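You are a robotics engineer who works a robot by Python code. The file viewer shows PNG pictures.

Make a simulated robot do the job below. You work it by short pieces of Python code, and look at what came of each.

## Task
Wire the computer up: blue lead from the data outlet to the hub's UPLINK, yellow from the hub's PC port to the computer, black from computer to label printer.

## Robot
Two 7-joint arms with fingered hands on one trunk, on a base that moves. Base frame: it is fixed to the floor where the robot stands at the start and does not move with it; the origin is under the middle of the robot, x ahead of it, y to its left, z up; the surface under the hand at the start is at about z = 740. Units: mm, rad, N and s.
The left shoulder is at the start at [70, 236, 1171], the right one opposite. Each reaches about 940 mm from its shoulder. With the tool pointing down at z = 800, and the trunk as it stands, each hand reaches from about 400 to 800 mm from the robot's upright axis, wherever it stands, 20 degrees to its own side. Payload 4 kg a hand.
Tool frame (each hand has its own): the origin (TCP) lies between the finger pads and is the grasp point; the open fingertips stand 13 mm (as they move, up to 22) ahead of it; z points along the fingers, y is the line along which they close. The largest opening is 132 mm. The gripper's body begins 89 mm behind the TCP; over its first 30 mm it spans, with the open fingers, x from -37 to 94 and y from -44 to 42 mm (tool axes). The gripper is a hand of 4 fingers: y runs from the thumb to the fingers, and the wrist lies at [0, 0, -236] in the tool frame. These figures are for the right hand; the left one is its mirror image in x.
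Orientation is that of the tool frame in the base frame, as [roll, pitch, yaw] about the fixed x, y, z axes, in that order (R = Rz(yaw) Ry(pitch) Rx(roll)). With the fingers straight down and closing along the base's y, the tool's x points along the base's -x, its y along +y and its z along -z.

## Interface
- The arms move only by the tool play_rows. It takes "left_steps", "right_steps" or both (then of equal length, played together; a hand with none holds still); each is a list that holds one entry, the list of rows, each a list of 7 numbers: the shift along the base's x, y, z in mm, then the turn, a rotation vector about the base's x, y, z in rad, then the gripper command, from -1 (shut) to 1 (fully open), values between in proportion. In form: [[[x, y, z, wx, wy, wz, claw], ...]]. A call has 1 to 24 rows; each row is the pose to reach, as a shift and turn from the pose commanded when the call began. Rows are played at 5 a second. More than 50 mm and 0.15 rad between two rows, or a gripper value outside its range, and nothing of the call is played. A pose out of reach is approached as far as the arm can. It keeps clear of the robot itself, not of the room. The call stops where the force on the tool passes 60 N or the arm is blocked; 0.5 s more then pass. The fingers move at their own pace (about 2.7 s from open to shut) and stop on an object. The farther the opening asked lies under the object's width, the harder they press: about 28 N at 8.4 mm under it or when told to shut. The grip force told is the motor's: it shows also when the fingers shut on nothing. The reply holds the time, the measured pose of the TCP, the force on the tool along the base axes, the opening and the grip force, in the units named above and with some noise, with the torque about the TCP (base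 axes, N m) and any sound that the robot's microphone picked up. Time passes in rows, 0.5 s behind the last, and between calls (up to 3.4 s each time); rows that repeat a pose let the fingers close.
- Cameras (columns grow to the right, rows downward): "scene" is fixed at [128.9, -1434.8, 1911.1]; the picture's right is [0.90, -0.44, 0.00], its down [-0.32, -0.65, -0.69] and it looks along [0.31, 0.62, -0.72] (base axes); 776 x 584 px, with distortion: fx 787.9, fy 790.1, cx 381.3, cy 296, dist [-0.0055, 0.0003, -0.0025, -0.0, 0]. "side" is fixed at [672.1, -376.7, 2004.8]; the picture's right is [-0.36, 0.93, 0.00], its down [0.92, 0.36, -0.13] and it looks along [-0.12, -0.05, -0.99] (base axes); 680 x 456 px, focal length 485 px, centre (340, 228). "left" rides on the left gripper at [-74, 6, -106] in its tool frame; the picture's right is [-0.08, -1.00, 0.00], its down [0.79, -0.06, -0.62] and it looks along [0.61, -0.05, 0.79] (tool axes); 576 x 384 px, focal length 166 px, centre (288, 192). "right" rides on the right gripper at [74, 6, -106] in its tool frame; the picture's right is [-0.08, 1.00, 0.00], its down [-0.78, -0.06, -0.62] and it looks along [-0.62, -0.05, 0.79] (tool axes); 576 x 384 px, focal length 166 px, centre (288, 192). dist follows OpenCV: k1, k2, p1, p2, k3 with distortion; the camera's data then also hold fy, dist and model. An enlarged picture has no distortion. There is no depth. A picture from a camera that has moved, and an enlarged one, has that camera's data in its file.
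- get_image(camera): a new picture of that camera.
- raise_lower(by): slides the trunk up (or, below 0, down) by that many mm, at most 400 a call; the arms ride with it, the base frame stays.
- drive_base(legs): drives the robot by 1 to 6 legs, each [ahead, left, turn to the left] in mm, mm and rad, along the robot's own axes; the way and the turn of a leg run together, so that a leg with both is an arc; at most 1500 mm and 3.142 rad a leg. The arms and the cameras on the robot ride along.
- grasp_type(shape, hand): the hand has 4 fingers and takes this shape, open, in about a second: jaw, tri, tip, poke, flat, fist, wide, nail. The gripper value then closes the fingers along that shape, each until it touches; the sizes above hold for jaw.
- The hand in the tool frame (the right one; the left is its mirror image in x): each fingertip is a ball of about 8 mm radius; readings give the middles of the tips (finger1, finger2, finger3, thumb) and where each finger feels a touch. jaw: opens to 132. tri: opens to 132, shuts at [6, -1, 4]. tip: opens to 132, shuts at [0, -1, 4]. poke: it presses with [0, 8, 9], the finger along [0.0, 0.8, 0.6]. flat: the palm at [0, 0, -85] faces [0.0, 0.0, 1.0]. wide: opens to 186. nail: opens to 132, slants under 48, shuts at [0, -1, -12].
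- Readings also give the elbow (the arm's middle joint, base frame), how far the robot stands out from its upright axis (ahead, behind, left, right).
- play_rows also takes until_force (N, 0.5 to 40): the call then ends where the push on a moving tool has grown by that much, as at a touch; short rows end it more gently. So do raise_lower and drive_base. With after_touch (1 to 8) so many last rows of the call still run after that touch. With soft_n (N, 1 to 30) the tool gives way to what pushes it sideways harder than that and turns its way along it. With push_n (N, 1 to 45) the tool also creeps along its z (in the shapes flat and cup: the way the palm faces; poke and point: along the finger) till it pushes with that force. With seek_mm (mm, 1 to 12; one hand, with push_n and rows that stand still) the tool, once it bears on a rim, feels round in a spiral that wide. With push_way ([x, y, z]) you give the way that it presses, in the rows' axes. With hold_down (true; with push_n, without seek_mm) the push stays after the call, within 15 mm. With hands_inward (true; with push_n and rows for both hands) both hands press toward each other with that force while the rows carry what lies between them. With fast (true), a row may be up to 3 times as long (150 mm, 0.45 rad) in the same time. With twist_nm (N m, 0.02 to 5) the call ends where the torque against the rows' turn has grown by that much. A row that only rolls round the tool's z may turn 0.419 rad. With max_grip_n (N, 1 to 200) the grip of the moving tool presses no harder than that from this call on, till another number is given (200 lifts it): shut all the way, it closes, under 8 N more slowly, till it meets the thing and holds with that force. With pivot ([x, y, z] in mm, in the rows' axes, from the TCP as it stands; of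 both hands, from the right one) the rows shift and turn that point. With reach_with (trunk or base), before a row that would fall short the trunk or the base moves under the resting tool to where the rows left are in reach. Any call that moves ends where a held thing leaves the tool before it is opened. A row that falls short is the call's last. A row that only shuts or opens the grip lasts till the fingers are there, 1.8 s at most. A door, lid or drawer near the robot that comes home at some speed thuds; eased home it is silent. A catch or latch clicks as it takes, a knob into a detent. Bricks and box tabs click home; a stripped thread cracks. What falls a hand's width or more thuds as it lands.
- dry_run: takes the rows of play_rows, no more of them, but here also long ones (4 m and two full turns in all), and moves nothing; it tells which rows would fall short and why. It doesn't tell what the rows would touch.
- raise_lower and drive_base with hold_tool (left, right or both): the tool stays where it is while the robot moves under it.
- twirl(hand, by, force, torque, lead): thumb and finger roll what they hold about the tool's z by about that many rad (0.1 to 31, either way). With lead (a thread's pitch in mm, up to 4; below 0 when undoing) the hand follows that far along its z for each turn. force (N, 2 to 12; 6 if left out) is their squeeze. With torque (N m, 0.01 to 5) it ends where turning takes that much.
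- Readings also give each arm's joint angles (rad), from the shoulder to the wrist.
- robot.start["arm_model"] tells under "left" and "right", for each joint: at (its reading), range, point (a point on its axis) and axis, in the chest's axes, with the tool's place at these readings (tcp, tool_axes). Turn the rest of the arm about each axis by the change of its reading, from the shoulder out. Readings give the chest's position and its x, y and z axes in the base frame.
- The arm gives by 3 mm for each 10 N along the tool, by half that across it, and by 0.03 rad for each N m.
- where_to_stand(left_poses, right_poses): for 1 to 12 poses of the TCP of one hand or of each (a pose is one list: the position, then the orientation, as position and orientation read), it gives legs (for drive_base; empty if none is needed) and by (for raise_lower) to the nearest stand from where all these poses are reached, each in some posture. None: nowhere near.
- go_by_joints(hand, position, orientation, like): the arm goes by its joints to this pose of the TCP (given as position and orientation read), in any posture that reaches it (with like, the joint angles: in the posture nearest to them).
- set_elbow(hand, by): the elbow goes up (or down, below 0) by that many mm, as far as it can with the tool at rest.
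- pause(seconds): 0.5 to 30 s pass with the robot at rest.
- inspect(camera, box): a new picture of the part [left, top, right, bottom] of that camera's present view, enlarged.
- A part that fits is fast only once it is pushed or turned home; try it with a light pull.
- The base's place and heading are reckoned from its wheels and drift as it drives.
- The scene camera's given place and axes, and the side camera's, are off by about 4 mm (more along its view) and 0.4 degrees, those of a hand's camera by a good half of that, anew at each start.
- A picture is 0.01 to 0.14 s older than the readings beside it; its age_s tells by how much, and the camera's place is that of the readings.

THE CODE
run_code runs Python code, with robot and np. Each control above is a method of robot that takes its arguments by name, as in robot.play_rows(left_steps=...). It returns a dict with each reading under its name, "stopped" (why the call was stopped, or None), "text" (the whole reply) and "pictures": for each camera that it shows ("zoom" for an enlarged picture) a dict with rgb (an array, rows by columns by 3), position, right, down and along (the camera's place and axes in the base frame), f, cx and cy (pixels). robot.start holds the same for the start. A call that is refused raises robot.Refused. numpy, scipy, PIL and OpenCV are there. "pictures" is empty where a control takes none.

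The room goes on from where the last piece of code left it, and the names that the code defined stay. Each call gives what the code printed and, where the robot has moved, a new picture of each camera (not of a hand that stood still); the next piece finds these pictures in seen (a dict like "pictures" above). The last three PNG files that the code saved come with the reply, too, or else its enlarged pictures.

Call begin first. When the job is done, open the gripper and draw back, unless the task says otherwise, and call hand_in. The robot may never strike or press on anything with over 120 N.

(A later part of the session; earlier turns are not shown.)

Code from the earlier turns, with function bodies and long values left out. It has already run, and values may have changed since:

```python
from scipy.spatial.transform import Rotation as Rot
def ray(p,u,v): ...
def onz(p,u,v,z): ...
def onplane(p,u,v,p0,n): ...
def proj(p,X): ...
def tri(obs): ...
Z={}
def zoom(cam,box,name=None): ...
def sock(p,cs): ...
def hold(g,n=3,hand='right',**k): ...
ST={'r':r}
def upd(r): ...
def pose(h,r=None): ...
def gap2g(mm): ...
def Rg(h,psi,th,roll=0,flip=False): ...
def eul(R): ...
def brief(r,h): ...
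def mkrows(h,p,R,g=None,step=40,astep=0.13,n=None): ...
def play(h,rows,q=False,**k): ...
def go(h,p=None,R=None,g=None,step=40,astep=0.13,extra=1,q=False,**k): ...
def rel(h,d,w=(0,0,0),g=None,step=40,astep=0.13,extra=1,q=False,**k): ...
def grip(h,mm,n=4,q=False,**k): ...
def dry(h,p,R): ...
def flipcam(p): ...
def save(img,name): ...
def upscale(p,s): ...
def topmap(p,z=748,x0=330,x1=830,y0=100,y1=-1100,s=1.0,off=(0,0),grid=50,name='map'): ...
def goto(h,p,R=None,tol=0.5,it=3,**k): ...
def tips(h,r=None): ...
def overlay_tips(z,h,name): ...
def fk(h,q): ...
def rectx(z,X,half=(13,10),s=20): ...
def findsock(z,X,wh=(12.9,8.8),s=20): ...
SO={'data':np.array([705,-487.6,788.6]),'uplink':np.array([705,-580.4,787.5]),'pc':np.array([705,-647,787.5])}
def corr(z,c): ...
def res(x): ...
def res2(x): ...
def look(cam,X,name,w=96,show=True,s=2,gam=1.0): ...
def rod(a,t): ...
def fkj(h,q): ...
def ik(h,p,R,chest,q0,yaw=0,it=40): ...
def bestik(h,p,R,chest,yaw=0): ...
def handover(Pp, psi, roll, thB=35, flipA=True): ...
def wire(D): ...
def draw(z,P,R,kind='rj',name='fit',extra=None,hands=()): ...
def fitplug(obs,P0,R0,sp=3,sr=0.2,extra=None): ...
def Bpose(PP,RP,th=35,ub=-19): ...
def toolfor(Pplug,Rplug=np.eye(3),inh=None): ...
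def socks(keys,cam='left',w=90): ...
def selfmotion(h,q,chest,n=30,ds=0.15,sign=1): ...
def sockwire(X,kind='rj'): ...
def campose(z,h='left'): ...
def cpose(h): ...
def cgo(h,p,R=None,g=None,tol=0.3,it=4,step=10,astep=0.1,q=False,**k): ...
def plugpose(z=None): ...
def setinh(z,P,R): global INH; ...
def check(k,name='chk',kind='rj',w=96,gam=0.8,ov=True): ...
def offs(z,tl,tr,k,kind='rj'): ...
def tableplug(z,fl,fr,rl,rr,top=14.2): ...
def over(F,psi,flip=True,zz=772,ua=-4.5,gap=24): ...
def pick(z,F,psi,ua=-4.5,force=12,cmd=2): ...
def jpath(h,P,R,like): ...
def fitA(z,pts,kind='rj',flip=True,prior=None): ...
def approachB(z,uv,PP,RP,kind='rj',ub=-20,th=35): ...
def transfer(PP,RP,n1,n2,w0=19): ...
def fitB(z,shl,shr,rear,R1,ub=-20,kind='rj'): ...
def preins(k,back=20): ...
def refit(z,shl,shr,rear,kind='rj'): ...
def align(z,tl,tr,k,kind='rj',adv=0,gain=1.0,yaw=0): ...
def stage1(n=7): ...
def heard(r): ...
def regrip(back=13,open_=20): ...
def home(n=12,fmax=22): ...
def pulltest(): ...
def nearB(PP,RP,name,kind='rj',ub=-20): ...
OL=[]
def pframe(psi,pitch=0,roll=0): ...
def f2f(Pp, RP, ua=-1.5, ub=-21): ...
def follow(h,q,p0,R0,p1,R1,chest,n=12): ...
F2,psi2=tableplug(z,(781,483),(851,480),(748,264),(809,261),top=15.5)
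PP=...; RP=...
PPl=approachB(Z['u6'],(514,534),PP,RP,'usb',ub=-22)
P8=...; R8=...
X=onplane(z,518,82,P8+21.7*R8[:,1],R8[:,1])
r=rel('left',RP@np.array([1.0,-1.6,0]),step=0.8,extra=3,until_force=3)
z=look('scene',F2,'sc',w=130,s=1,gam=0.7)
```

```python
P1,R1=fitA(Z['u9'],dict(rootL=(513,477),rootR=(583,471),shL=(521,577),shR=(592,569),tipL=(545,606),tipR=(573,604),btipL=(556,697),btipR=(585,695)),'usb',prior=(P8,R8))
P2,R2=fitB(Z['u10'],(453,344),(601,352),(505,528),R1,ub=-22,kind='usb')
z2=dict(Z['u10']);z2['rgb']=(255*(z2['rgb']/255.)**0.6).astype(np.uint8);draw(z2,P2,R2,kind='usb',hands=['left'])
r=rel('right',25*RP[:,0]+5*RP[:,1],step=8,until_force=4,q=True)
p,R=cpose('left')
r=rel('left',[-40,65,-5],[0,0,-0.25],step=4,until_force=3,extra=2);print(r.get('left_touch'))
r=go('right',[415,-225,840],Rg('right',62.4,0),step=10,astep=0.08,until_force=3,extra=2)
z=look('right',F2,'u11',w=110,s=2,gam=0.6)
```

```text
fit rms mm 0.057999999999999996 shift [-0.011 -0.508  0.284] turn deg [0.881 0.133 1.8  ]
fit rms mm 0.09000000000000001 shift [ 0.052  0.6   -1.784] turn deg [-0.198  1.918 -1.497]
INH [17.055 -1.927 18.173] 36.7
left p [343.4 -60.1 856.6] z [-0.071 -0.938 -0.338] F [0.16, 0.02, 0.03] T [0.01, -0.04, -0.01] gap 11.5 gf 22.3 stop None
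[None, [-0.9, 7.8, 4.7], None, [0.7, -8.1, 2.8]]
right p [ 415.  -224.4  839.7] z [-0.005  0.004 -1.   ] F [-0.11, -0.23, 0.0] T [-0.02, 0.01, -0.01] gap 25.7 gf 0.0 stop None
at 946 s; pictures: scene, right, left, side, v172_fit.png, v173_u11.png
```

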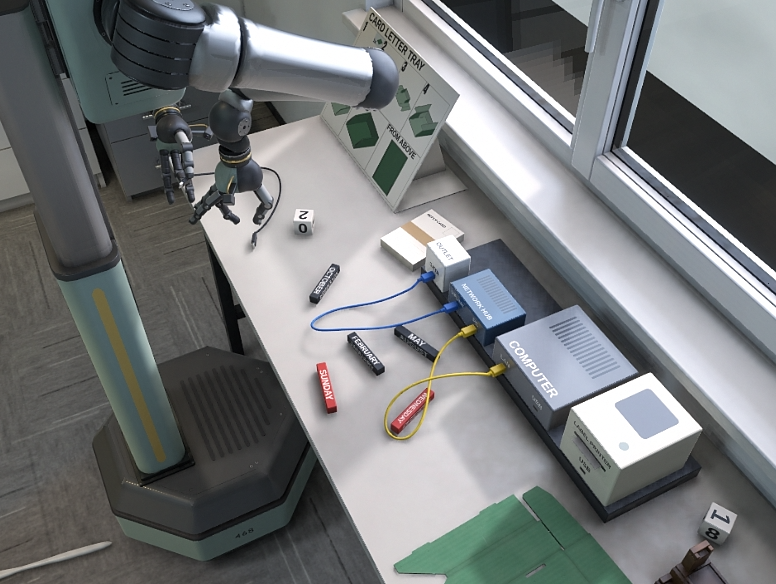

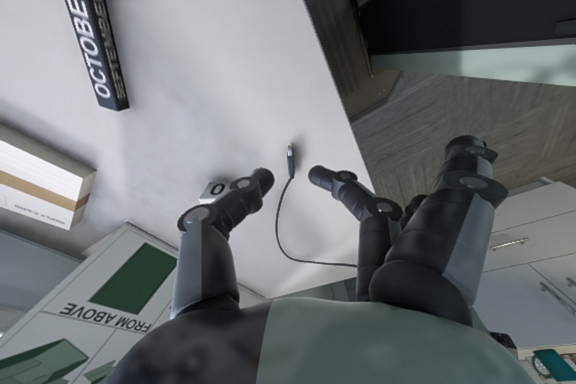

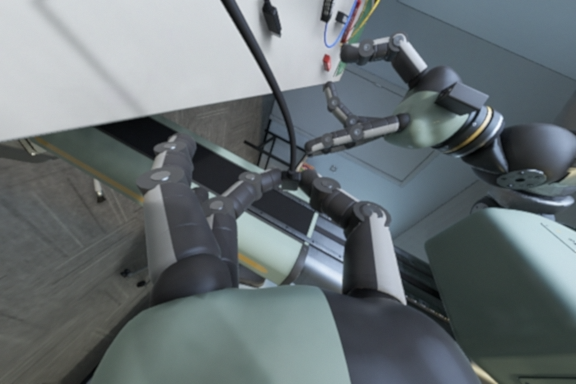

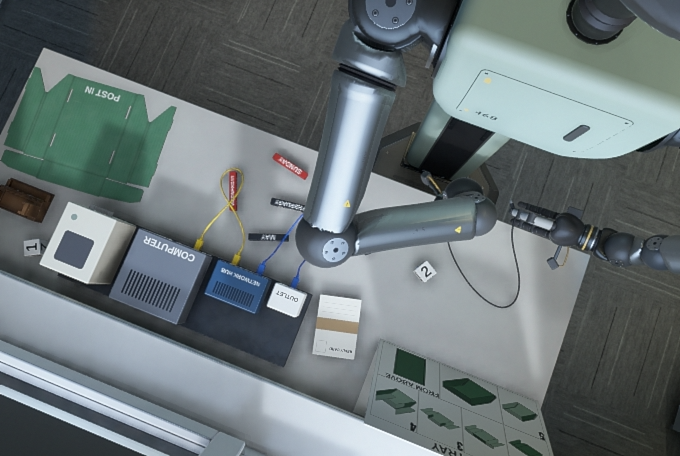

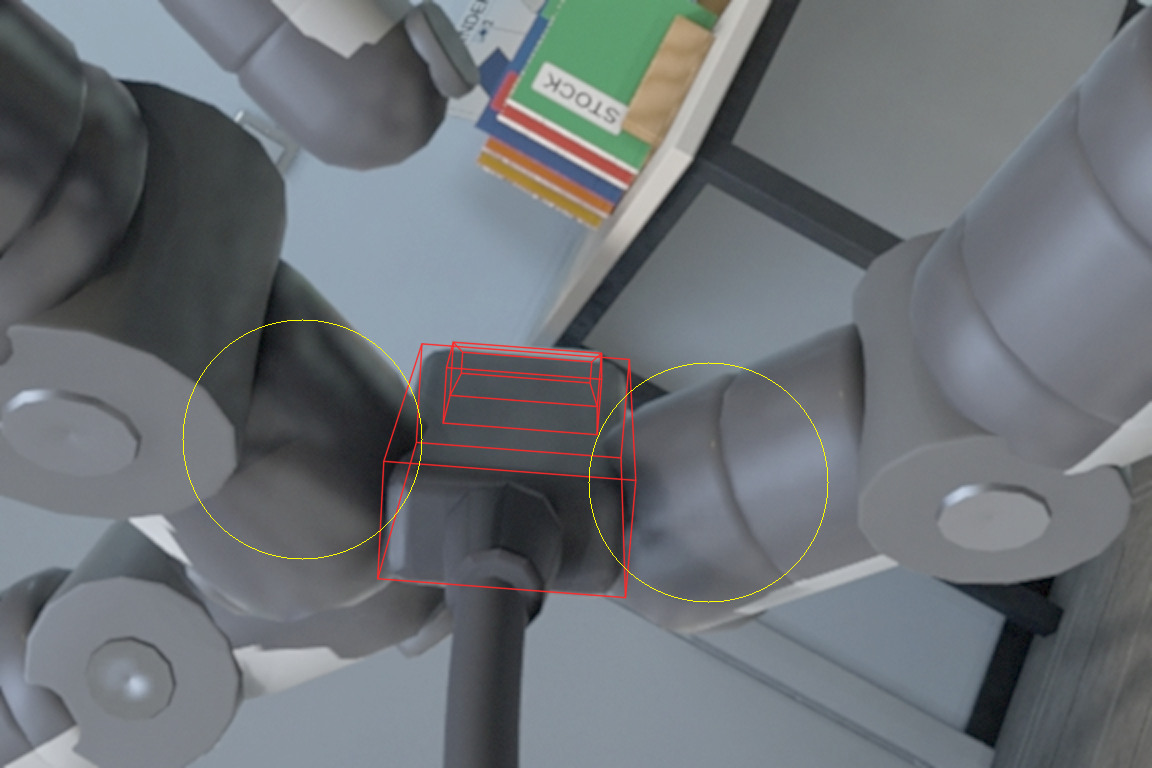

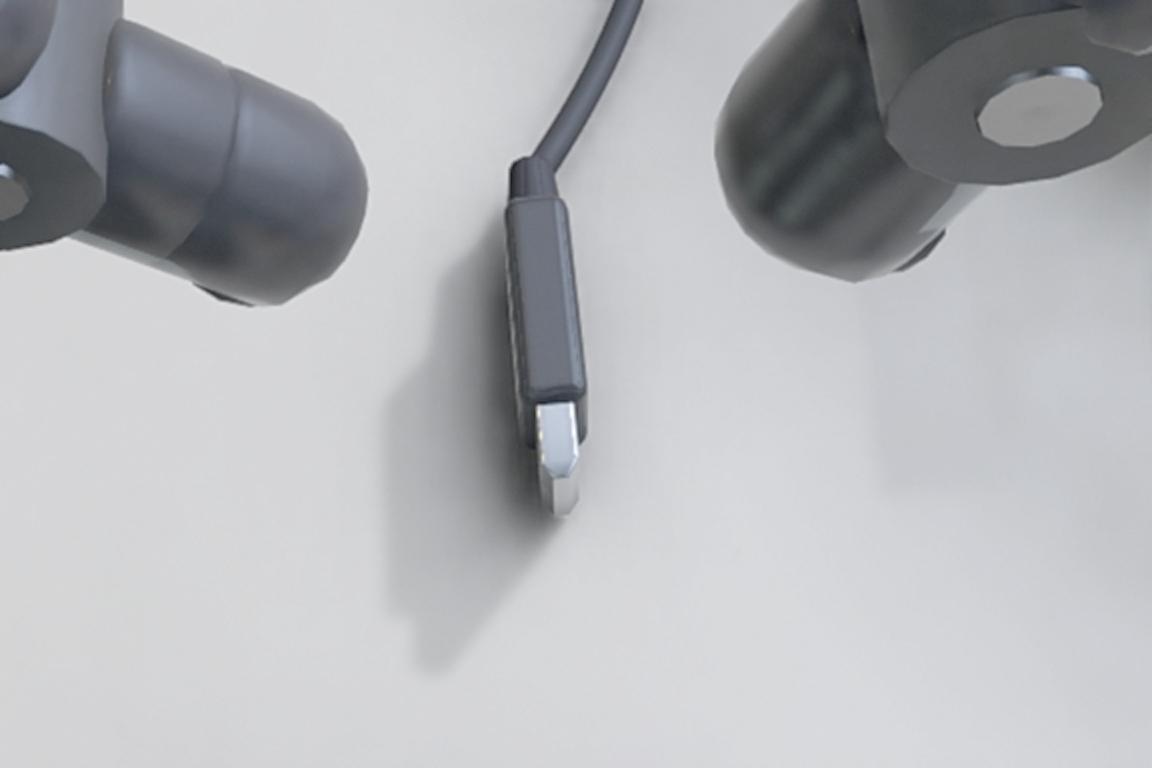

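```python
F2,psi2=tableplug(Z['u11'],(522,396),(587,393),(506,201),(565,198),top=15.5)
r=over(F2,psi2,zz=775,gap=20)
z=look('right',F2,'u12',w=96,s=2,gam=0.6)
```

```text
front [ 423.709 -205.633  755.   ] psi -116.8 L 27.5 T 7.7
right p [ 422.6 -203.6  775.5] z [ 0.001  0.001 -1.   ] F [-0.11, 0.04, -0.3] T [-0.02, -0.03, 0.0] gap 19.0 gf 0.0 stop None
at 949 s; pictures: scene, right, side, v174_u12.png
```

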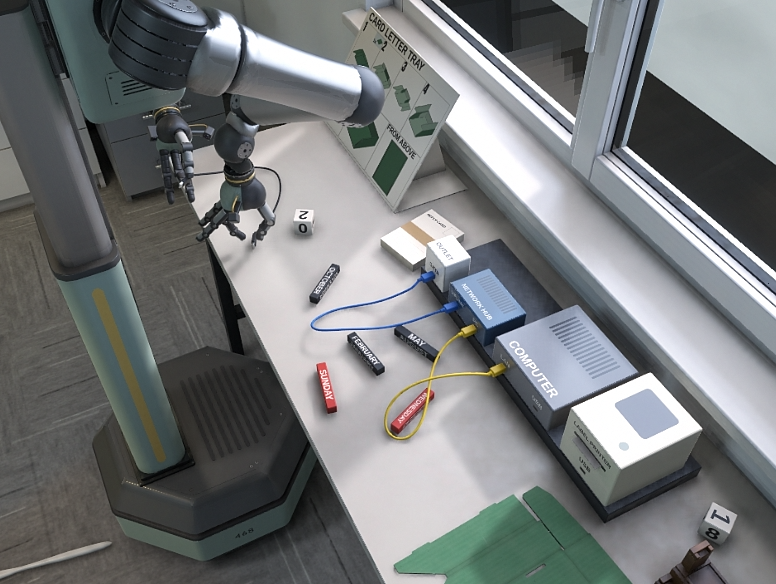

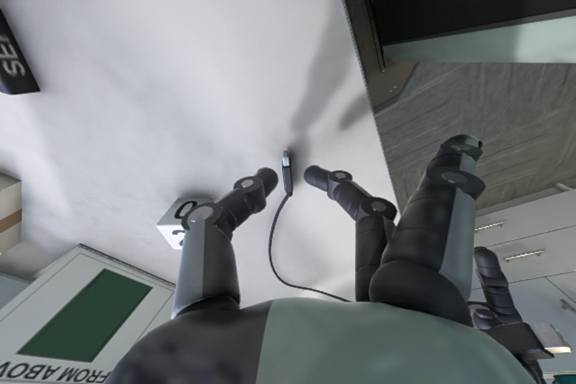

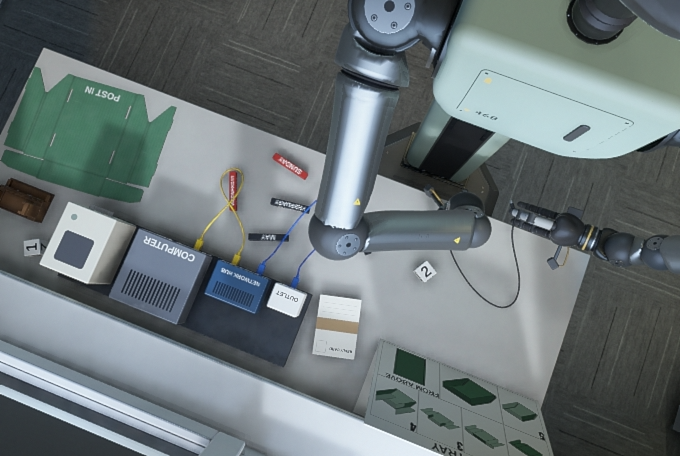

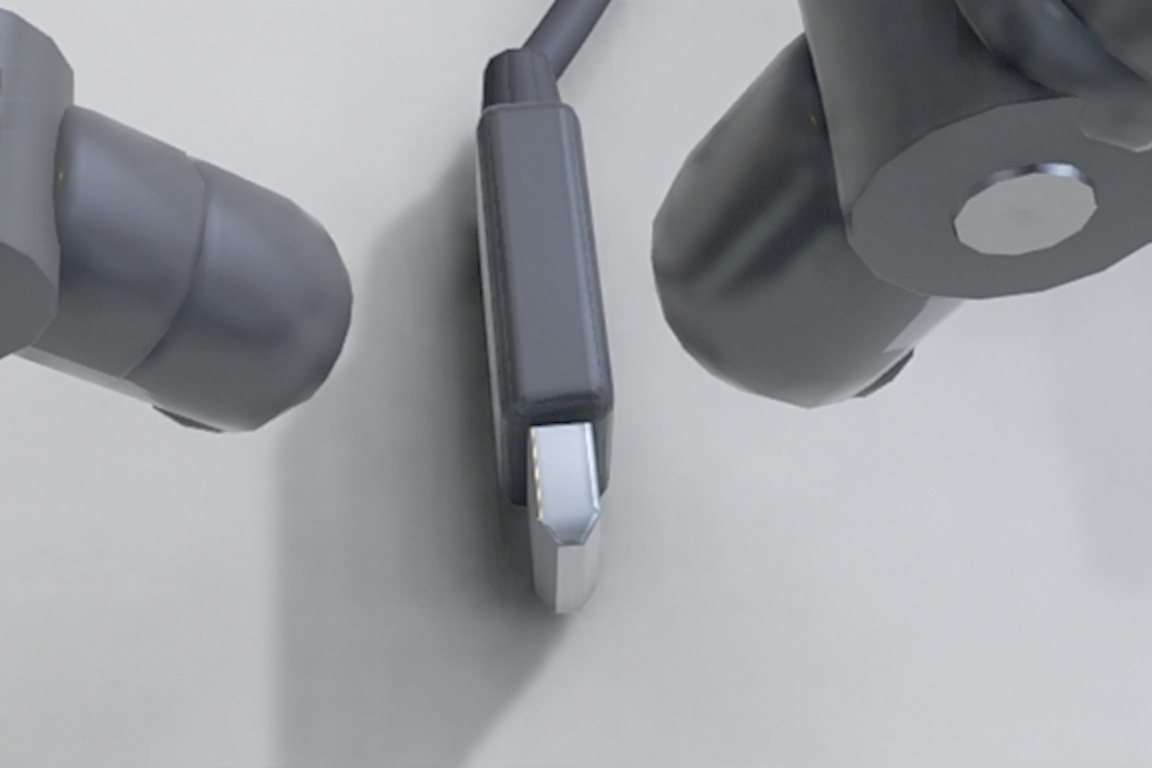

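```python
z=Z['u12']
F2,psi2=tableplug(z,(502,411),(612,403),(480,107),(574,103),top=15.5)
r=pick(z,F2,psi2,ua=-4.8,force=15,cmd=0)
r=rel('right',[0,0,14],step=2,extra=3,until_force=3);print(r.get('right_touch'))
z=look('right',cpose('right')[0]-[0,0,6],'u13',w=96,s=2,gam=0.6)
```

```text
front [ 423.708 -206.356  755.   ] psi -117.1 L 27.1 T 7.8
corr [3.918 0.852]
right p [ 428.6 -198.4  754.2] z [ 0.001  0.001 -1.   ] F [-0.6, 0.4, 1.5] T [-0.01, 0.01, 0.01] gap 18.7 gf 0.0 stop None
[None, [0.6, 16.5, 15.5], None, [-0.1, -22.2, 14.6]]
right p [ 429.  -198.6  754.1] z [ 0.001  0.001 -1.   ] F [0.12, -0.09, 0.81] T [0.01, 0.02, -0.01] gap 4.0 gf 15.0 stop None
[None, [0.2, 4.5, 5.6], None, [-0.4, -3.6, 3.1]]
right p [ 428.7 -199.6  768. ] z [ 0.001  0.001 -1.   ] F [0.28, 0.07, 0.07] T [-0.01, -0.03, 0.01] gap 4.0 gf 14.8 stop None
[None, [0.0, 4.1, 4.7], None, [-0.1, -4.4, 2.7]]
at 959 s; pictures: scene, right, side, v175_u13.png
```

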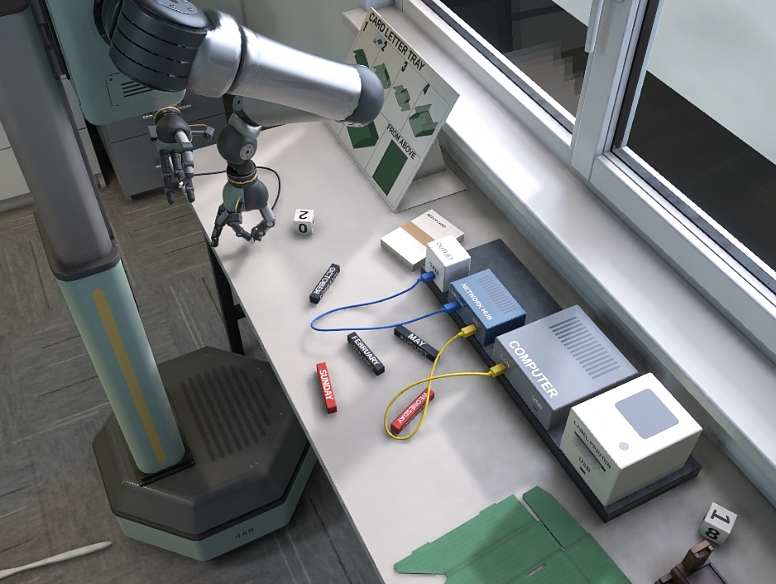

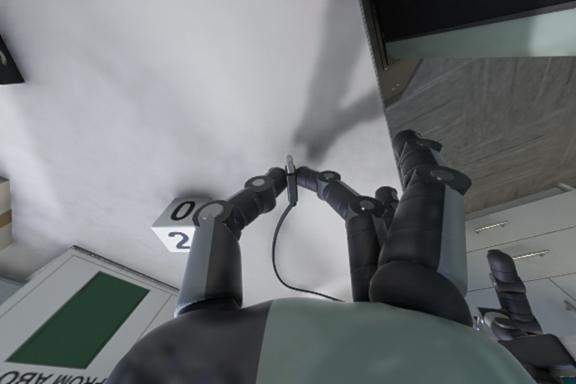

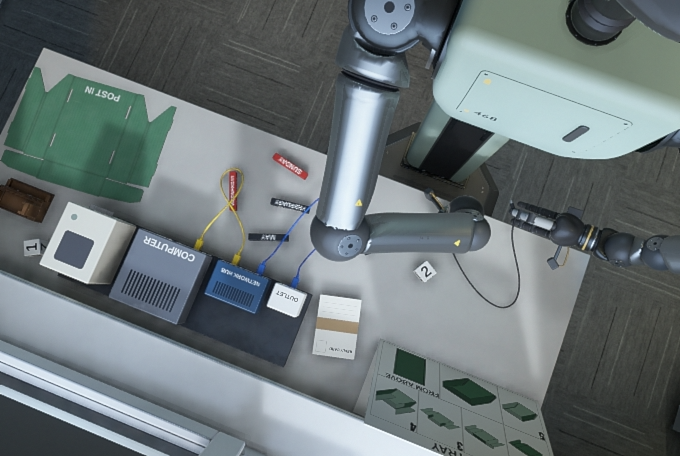

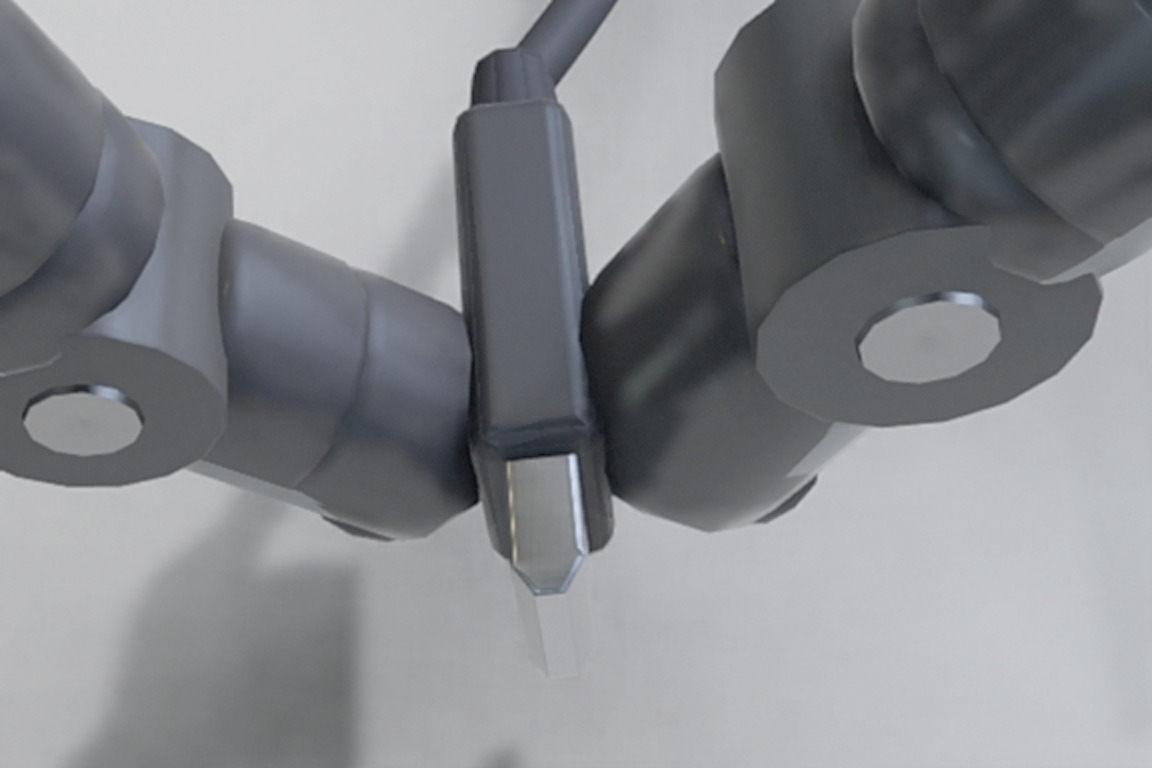

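```python
def go2(L,Rr,step=12,astep=0.07,**k):
    def need(h,T):
        p,R=cpose(h);return max(np.linalg.norm(np.array(T[0])-p)/step,np.linalg.norm(Rot.from_matrix(T[1]@R.T).as_rotvec())/astep)
    while True:
        n=max(1,int(np.ceil(max(need('left',L),need('right',Rr)))))
        a=mkrows('left',L[0],L[1],n=n);b=mkrows('right',Rr[0],Rr[1],n=n);last=n<=22
        if last: a=a+[a[-1]];b=b+[b[-1]]
        else: a=a[:20];b=b[:20]
        f=lambda rows:[[[float(x) for x in r_] for r_ in rows]]
        r=upd(robot.play_rows(left_steps=f(a),right_steps=f(b),**k))
        if last or r['stopped'] or 'out of reach' in r['text']:
            brief(r,'left');brief(r,'right');return r
r=rel('right',[0,0,60],step=8,until_force=3,q=True)
r=upd(robot.raise_lower(by=78,until_force=4));print(r['stopped'],r['chest position'])
pl,Rl=cpose('left');pr,Rr_=cpose('right');print(pl,pr)
```

```text
None [216.2, -219.0, 1454.7]
[343.675 -61.281 933.274] [ 429.269 -201.919  905.632]
at 967 s; pictures: scene, right, left, side
```

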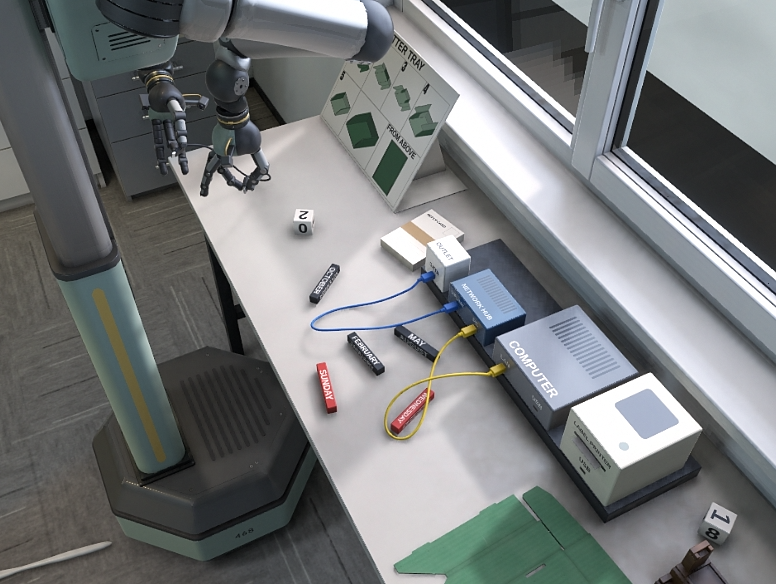

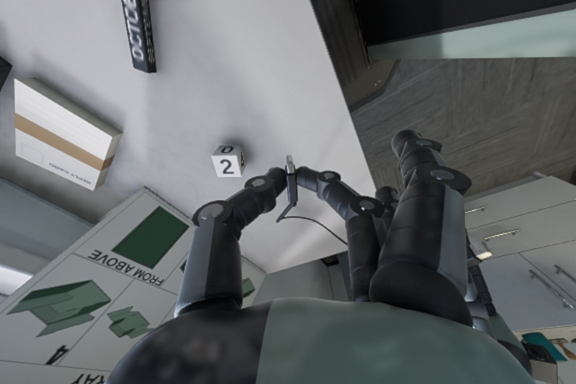

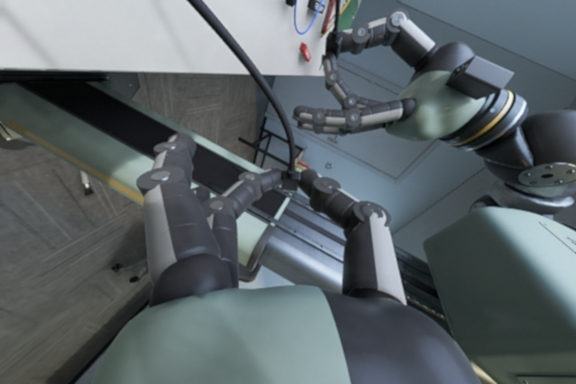

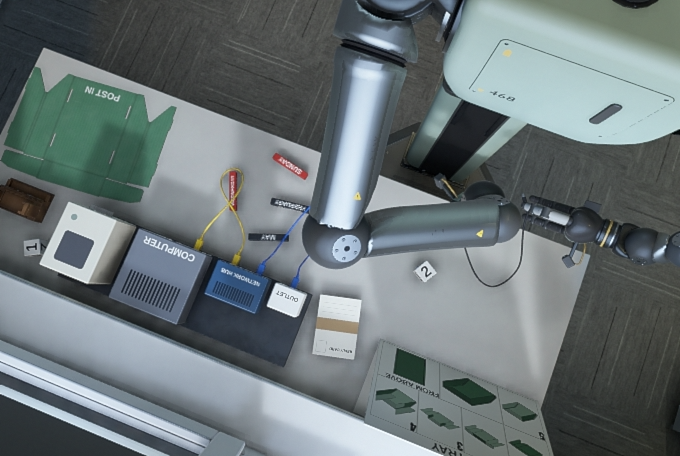

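```python
Ac,_=handover(np.array([520.,-420,1075]),-95,-25)
_,Bc=handover(np.array([500.,-160,1085]),-100,-25)
dry('right',*Ac);dry('left',*Bc)
mid=(np.array([450,-260,1000.]),Rr_)
r=go2((pl+[30,0,80],Rl),mid,until_force=4)
if not r['stopped']: r=go2(Bc,Ac,until_force=4)
print(r['left_joint angles'],r['right_joint angles'],r.get('left_touch'),r.get('right_touch'))
```

```text
every row is in reach
right fingertips at the last pose, as now bent (base frame): [[450.0, -432.0, 1113.0], [513.0, -414.0, 1082.0], [454.0, -386.0, 1112.0], [532.0, -416.0, 1076.0]]
every row is in reach
left fingertips at the last pose, as now bent (base frame): [[485.0, -118.0, 1010.0], [498.0, -140.0, 1074.0], [456.0, -151.0, 1022.0], [508.0, -141.0, 1099.0]]
left p [ 374.4  -61.  1014.5] z [-0.067 -0.935 -0.348] F [0.3, 0.1, -0.6] T [-0.01, 0.0, 0.0] gap 11.7 gf 22.1 stop None
right p [ 448.2 -260.8 1000.6] z [ 0.001  0.001 -1.   ] F [-0.3, -0.1, 0.3] T [0.02, 0.03, 0.0] gap 4.0 gf 14.7 stop None
left p [ 500.  -139.3 1087.3] z [ 0.627 -0.698 -0.347] F [0.0, -0.1, -0.4] T [0.0, -0.02, 0.02] gap 11.5 gf 21.6 stop None
right p [ 526.2 -414.2 1082.9] z [-0.417  0.038 -0.908] F [0.7, 0.3, 0.5] T [0.0, 0.0, -0.01] gap 4.0 gf 15.4 stop None
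[0.52, 1.203, -2.089, 2.443, 0.822, -0.126, -2.56] [1.723, 0.754, -2.065, 2.152, -1.234, 0.311, -0.131] [None, [0.4, 8.5, 3.6], None, [0.4, -8.8, 5.0]] [None, [-0.4, 3.6, 5.0], None, [-0.6, -5.2, 4.1]]
at 981 s; pictures: scene, right, left, side
```

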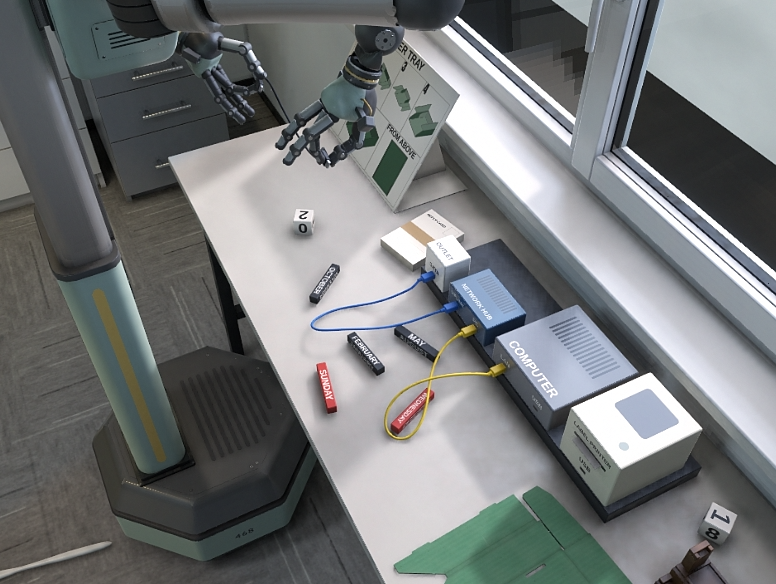

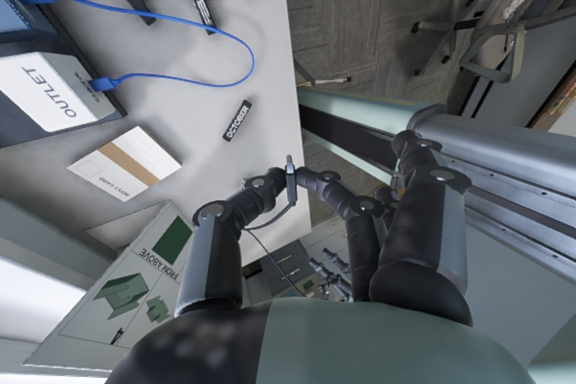

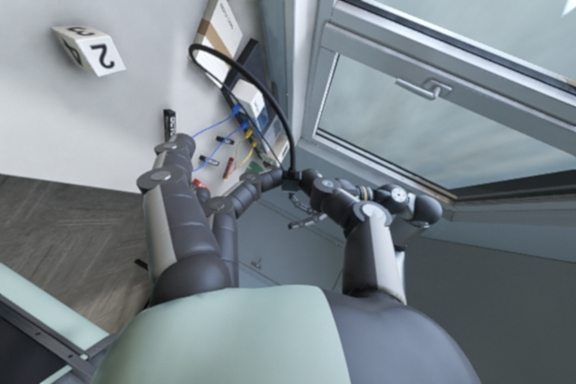

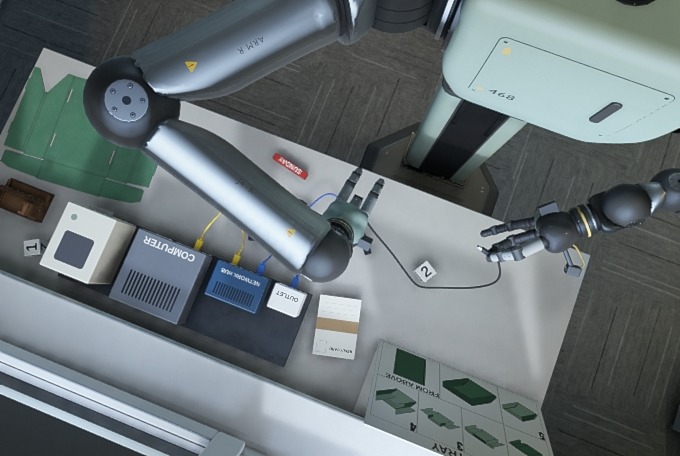

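```python
def driveto(X,Y,H=0,**k):
    x,y,hd=ST['r']['robot x, y, heading'];dx,dy=X-x,Y-y
    r=upd(robot.drive_base(legs=[[float(dx*np.cos(hd)+dy*np.sin(hd)),float(-dx*np.sin(hd)+dy*np.cos(hd)),float(H-hd)]],**k))
    print(r['stopped'],r['robot x, y, heading'],r['left_position'],r['right_position'],r['left_finger_gap'],r['right_finger_gap']);return r
r=driveto(218,-560)
r=driveto(214,-838)
```

```text
None [216.8, -562.7, -0.002] [506.5, -481.2, 1087.5] [528.3, -756.0, 1081.7] 11.6 4.0
None [218.4, -827.3, -0.003] [505.6, -750.9, 1087.5] [526.8, -1026.8, 1083.6] 11.6 4.0
at 987 s; pictures: scene, right, left, side
```

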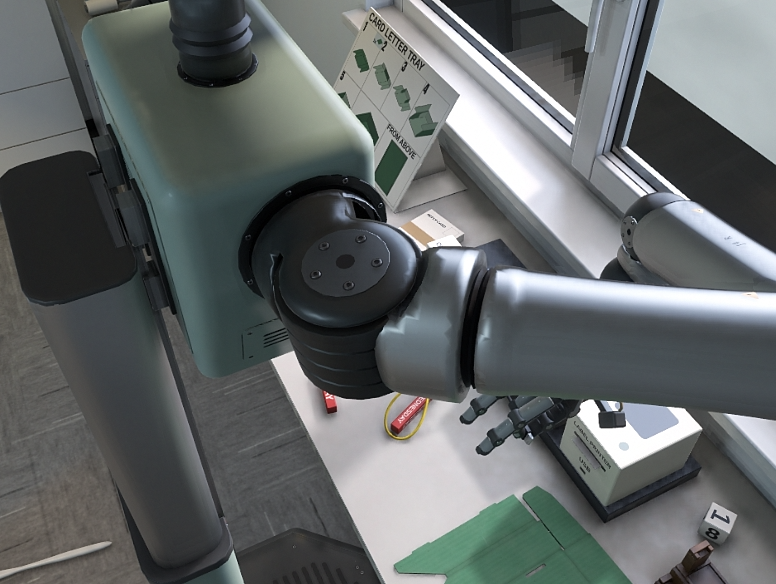

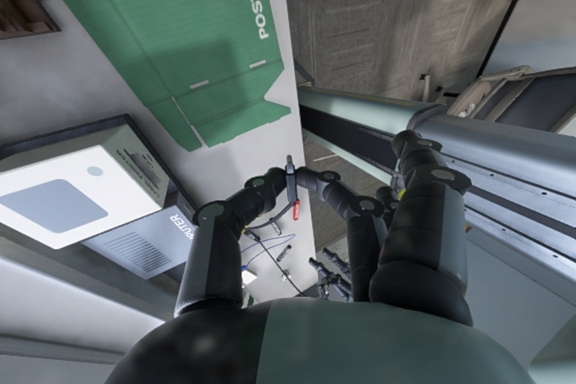

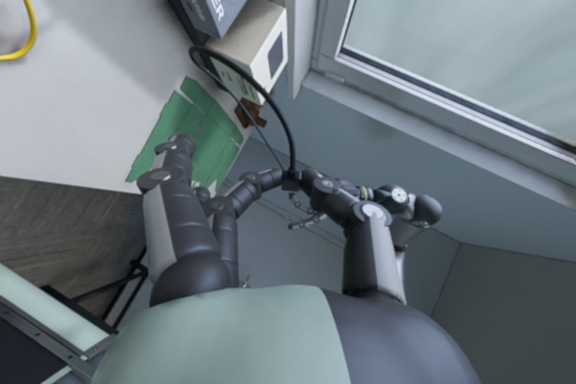

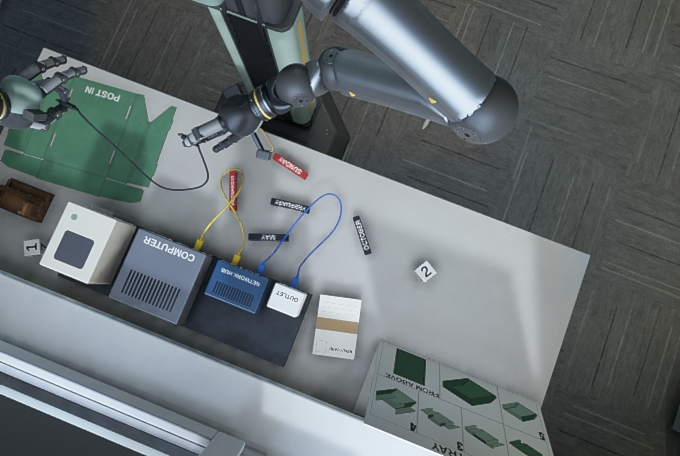

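```python
Ac,_=handover(np.array([460.,-1110,1050]),-105,-25)
pl,Rl=toolfor([625,-815,1030],pframe(-80,0,60))
dry('right',*Ac);dry('left',pl,Rl)
r=go2((pl,Rl),Ac,until_force=4)
pl,Rl=toolfor([660,-835,965],pframe(-3,0,0))
dry('left',pl,Rl)
r=go('left',pl,Rl,step=10,astep=0.07,until_force=3,extra=2);print(r['left_joint angles'])
```

```text
every row is in reach
right fingertips at the last pose, as now bent (base frame): [[389.0, -1108.0, 1086.0], [454.0, -1102.0, 1055.0], [401.0, -1063.0, 1085.0], [473.0, -1106.0, 1049.0]]
every row is in reach
left fingertips at the last pose, as now bent (base frame): [[587.0, -776.0, 955.0], [612.0, -793.0, 1018.0], [570.0, -816.0, 970.0], [625.0, -790.0, 1041.0]]
left p [ 614.3 -789.4 1032.1] z [ 0.77  -0.47  -0.432] F [0.0, 0.2, -1.2] T [0.01, 0.0, -0.01] gap 11.7 gf 22.2 stop None
right p [  465.2 -1103.8  1056.7] z [-0.409  0.109 -0.906] F [-0.5, 0.8, -0.5] T [0.0, -0.04, 0.03] gap 4.0 gf 15.1 stop None
every row is in reach
left fingertips at the last pose, as now bent (base frame): [[614.0, -912.0, 953.0], [638.0, -848.0, 965.0], [651.0, -913.0, 980.0], [640.0, -821.0, 965.0]]
left p [ 636.5 -834.2  970.7] z [ 0.595 -0.074 -0.8  ] F [0.32, -0.18, -0.23] T [0.03, 0.05, -0.01] gap 11.7 gf 22.1 stop None
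[-0.136, 0.014, -0.967, 1.953, 1.264, -0.984, -2.058]
at 1000 s; pictures: scene, right, left, side
```

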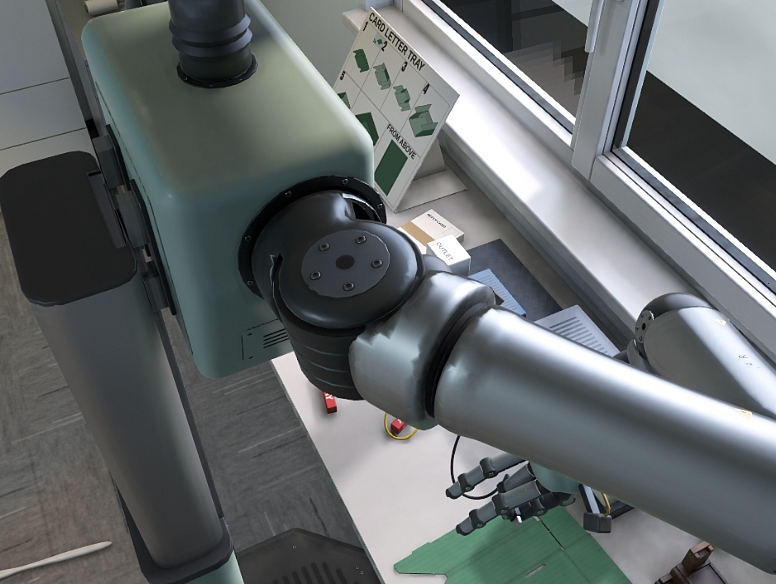

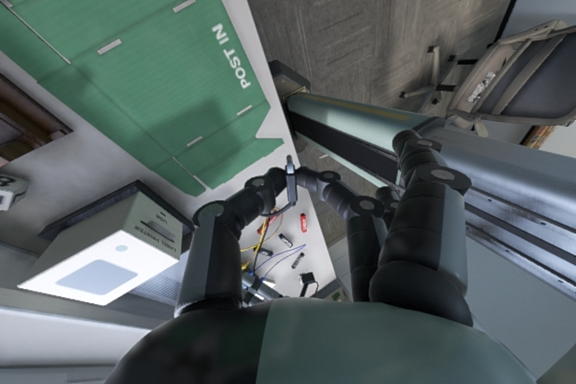

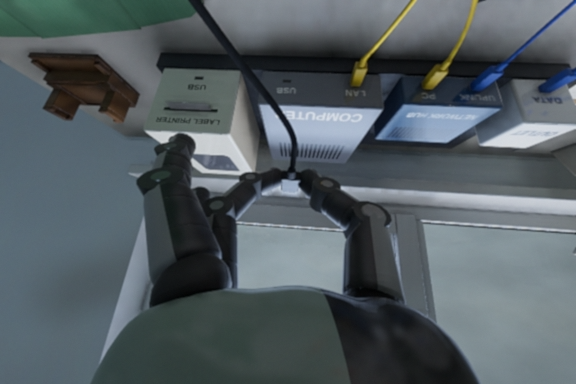

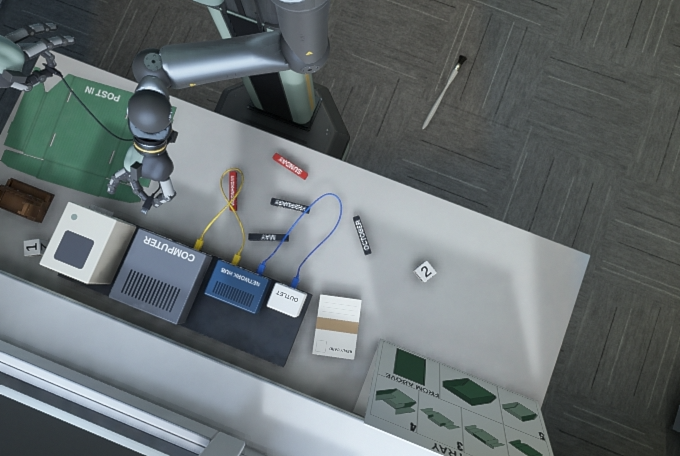

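```python
n0=len(OL)
im0=socks(['cusb','pusb'])
r=upd(robot.raise_lower(by=-90,until_force=4));print(r['stopped'],r['chest position'])
r=rel('left',[0,0,0],extra=3)
im1=socks(['cusb','pusb'])
z=check('cusb','v1',kind='usb',gam=0.6)
r=rel('left',[5,18,-42],step=6,extra=3,until_force=3)
im2=socks(['cusb','pusb']);save(np.hstack([im0,im1,im2]),'so')
for k in ('cusb','pusb'):
    print(k,tri([(x['z'],*x['uv']) for x in OL[n0:] if x['k']==k and x['q']>0.2]))
```

```text
cusb [ 710.7   -851.928  786.368] [13.21  5.42] 0.42
pusb [ 710.5   -988.364  786.387] [13.2   5.44] 0.42
None [219.0, -832.3, 1367.0]
left p [ 637.3 -835.   882.1] z [ 0.595 -0.074 -0.8  ] F [0.02, -0.43, -0.5] T [0.01, -0.01, -0.01] gap 11.7 gf 22.5 stop None
cusb [ 710.7   -851.545  788.097] [13.12  5.48] 0.46
pusb [ 710.5   -986.83   788.358] [12.96  5.33] 0.67
red [(392, 285), (615, 301), (471, 566)] green [(507, 1303), (502, 1364)]
plug [ 663.075 -834.628  877.097] axes [-0.222 -0.006 -3.191] socket [ 710.7 -849.2  787.2]
left p [ 640.2 -815.   841.4] z [ 0.595 -0.074 -0.8  ] F [-0.02, 0.05, -0.01] T [-0.03, 0.0, 0.01] gap 11.7 gf 22.7 stop None
cusb [ 710.7   -850.678  788.196] [13.18  5.55] 0.45
pusb [ 710.5   -986.753  789.963] [13.24  4.78] 0.03
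cusb (array([ 708.757, -851.1  ,  789.114]), array([0.666, 0.339, 0.821]))
pusb (array([ 707.783, -985.394,  789.946]), array([0.594, 0.594]))
at 1010 s; pictures: scene, right, left, side, v176_v1.png, v177_so.png
```

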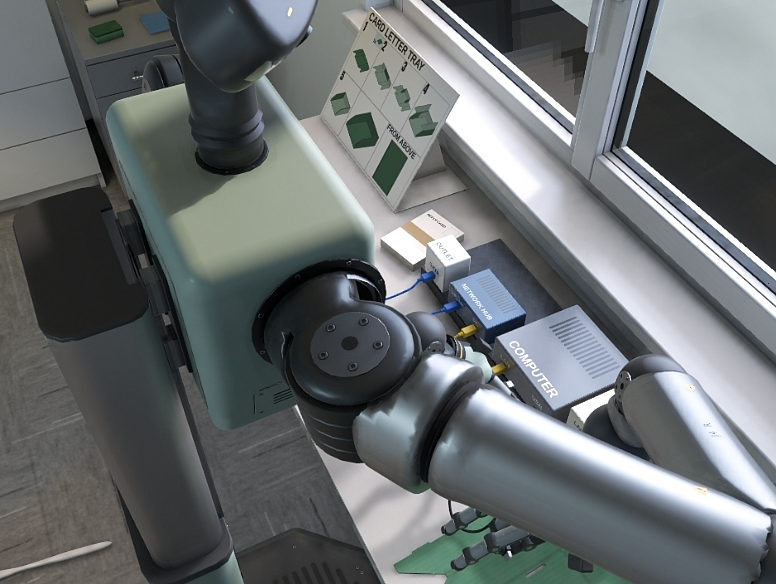

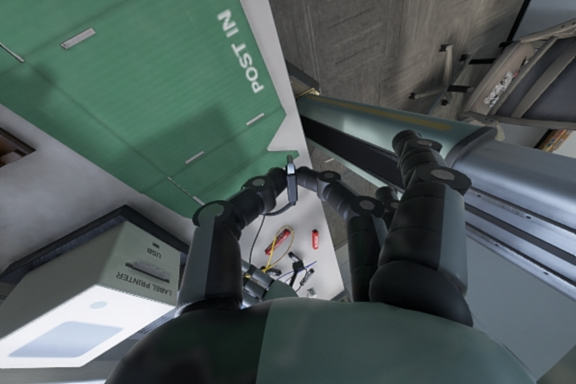

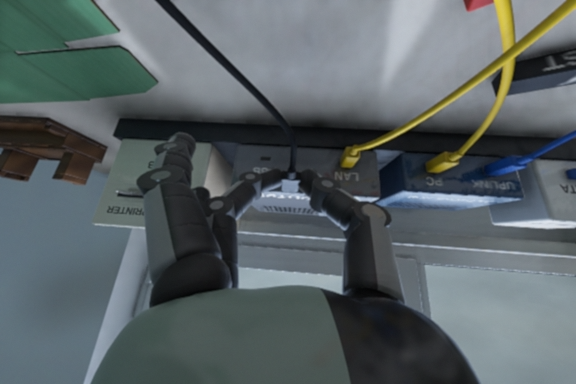

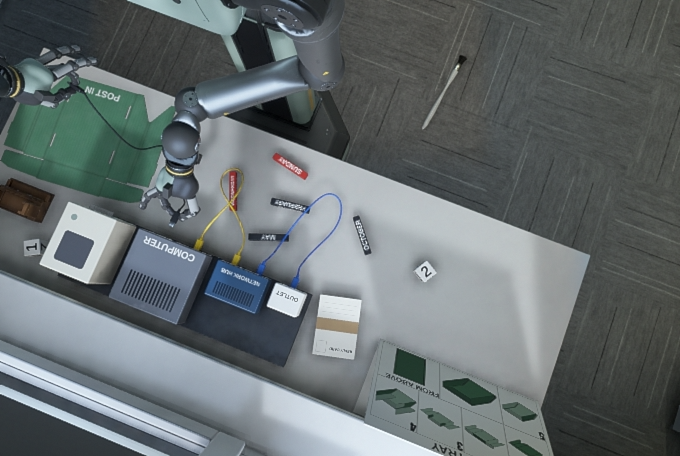

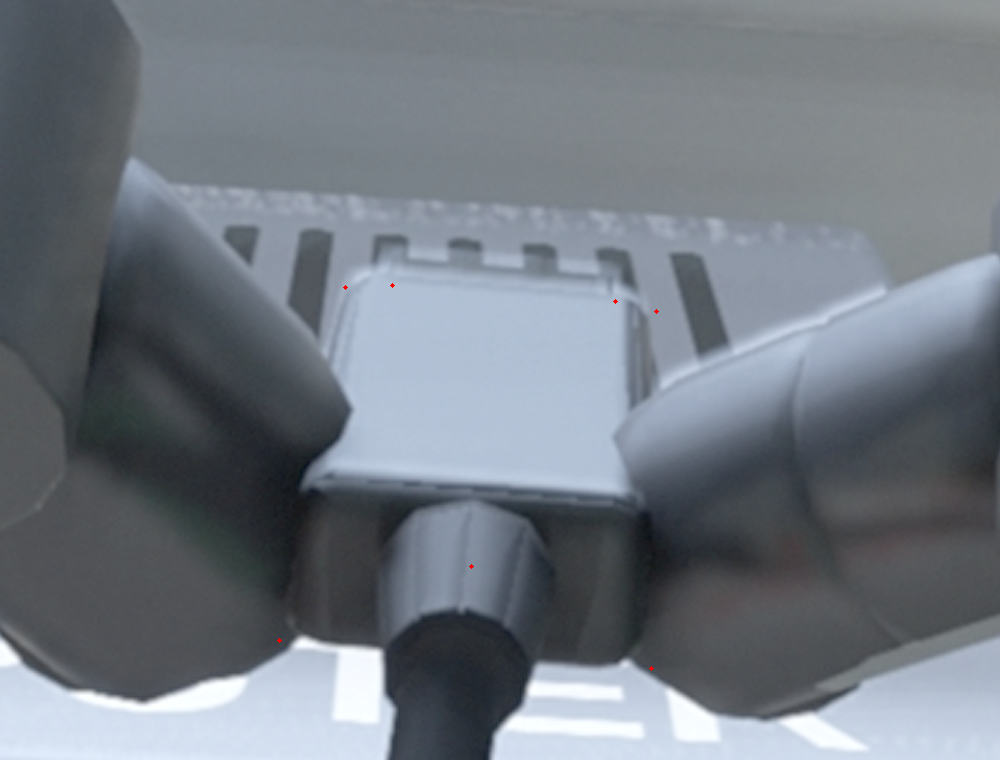

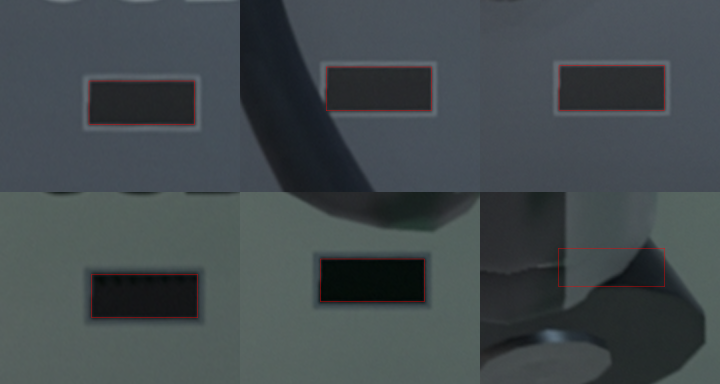

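```python
SO['cusb']=np.array([709.5,-851.0,788.6]);SO['pusb']=np.array([709.3,-986.5,788.8])
refit(Z['v1'],(388,245),(614,262),(466,570),'usb')
def preins2(k,back,yaw):
    Rq=pframe(yaw)
    p,R=toolfor(SO[k]-(back+14)*Rq[:,0]+[0,0,1],Rq);r=go('left',p,R,step=8,until_force=4,q=True,extra=2)
    p,R=toolfor(SO[k]-back*Rq[:,0],Rq);p0,R0=cpose('left')
    return rel('left',p-p0,Rot.from_matrix(R@R0.T).as_rotvec(),step=3,until_force=3,extra=3)
r=preins2('cusb',18,-2.5)
z=check('cusb','v2',kind='usb',gam=0.6)
print([x.round(1) for x in tips('left',ST['r'])])
```

```text
fit rms mm 0.044000000000000004 shift [-0.016  0.263  1.711] turn deg [ 0.046 -3.856  0.147]
INH [18.063 -2.15  16.783] 32.8
left p [ 666.3 -850.4  793.9] z [ 0.539 -0.059 -0.84 ] F [-0.29, -0.01, 0.12] T [-0.03, 0.02, 0.02] gap 11.7 gf 21.6 stop None
red [(391, 287), (615, 303), (468, 610)] green [(387, 240), (382, 327)]
plug [ 691.743 -850.554  789.608] axes [ 0.265  0.023 -2.587] socket [ 709.5 -851.   788.6]
[array([ 644.3, -927.1,  780.4]), array([ 667.7, -863.5,  791. ]), array([ 682.6, -928.5,  804.9]), array([ 669.4, -836.5,  791.5])]
at 1015 s; pictures: scene, left, side, v178_v2.png
```

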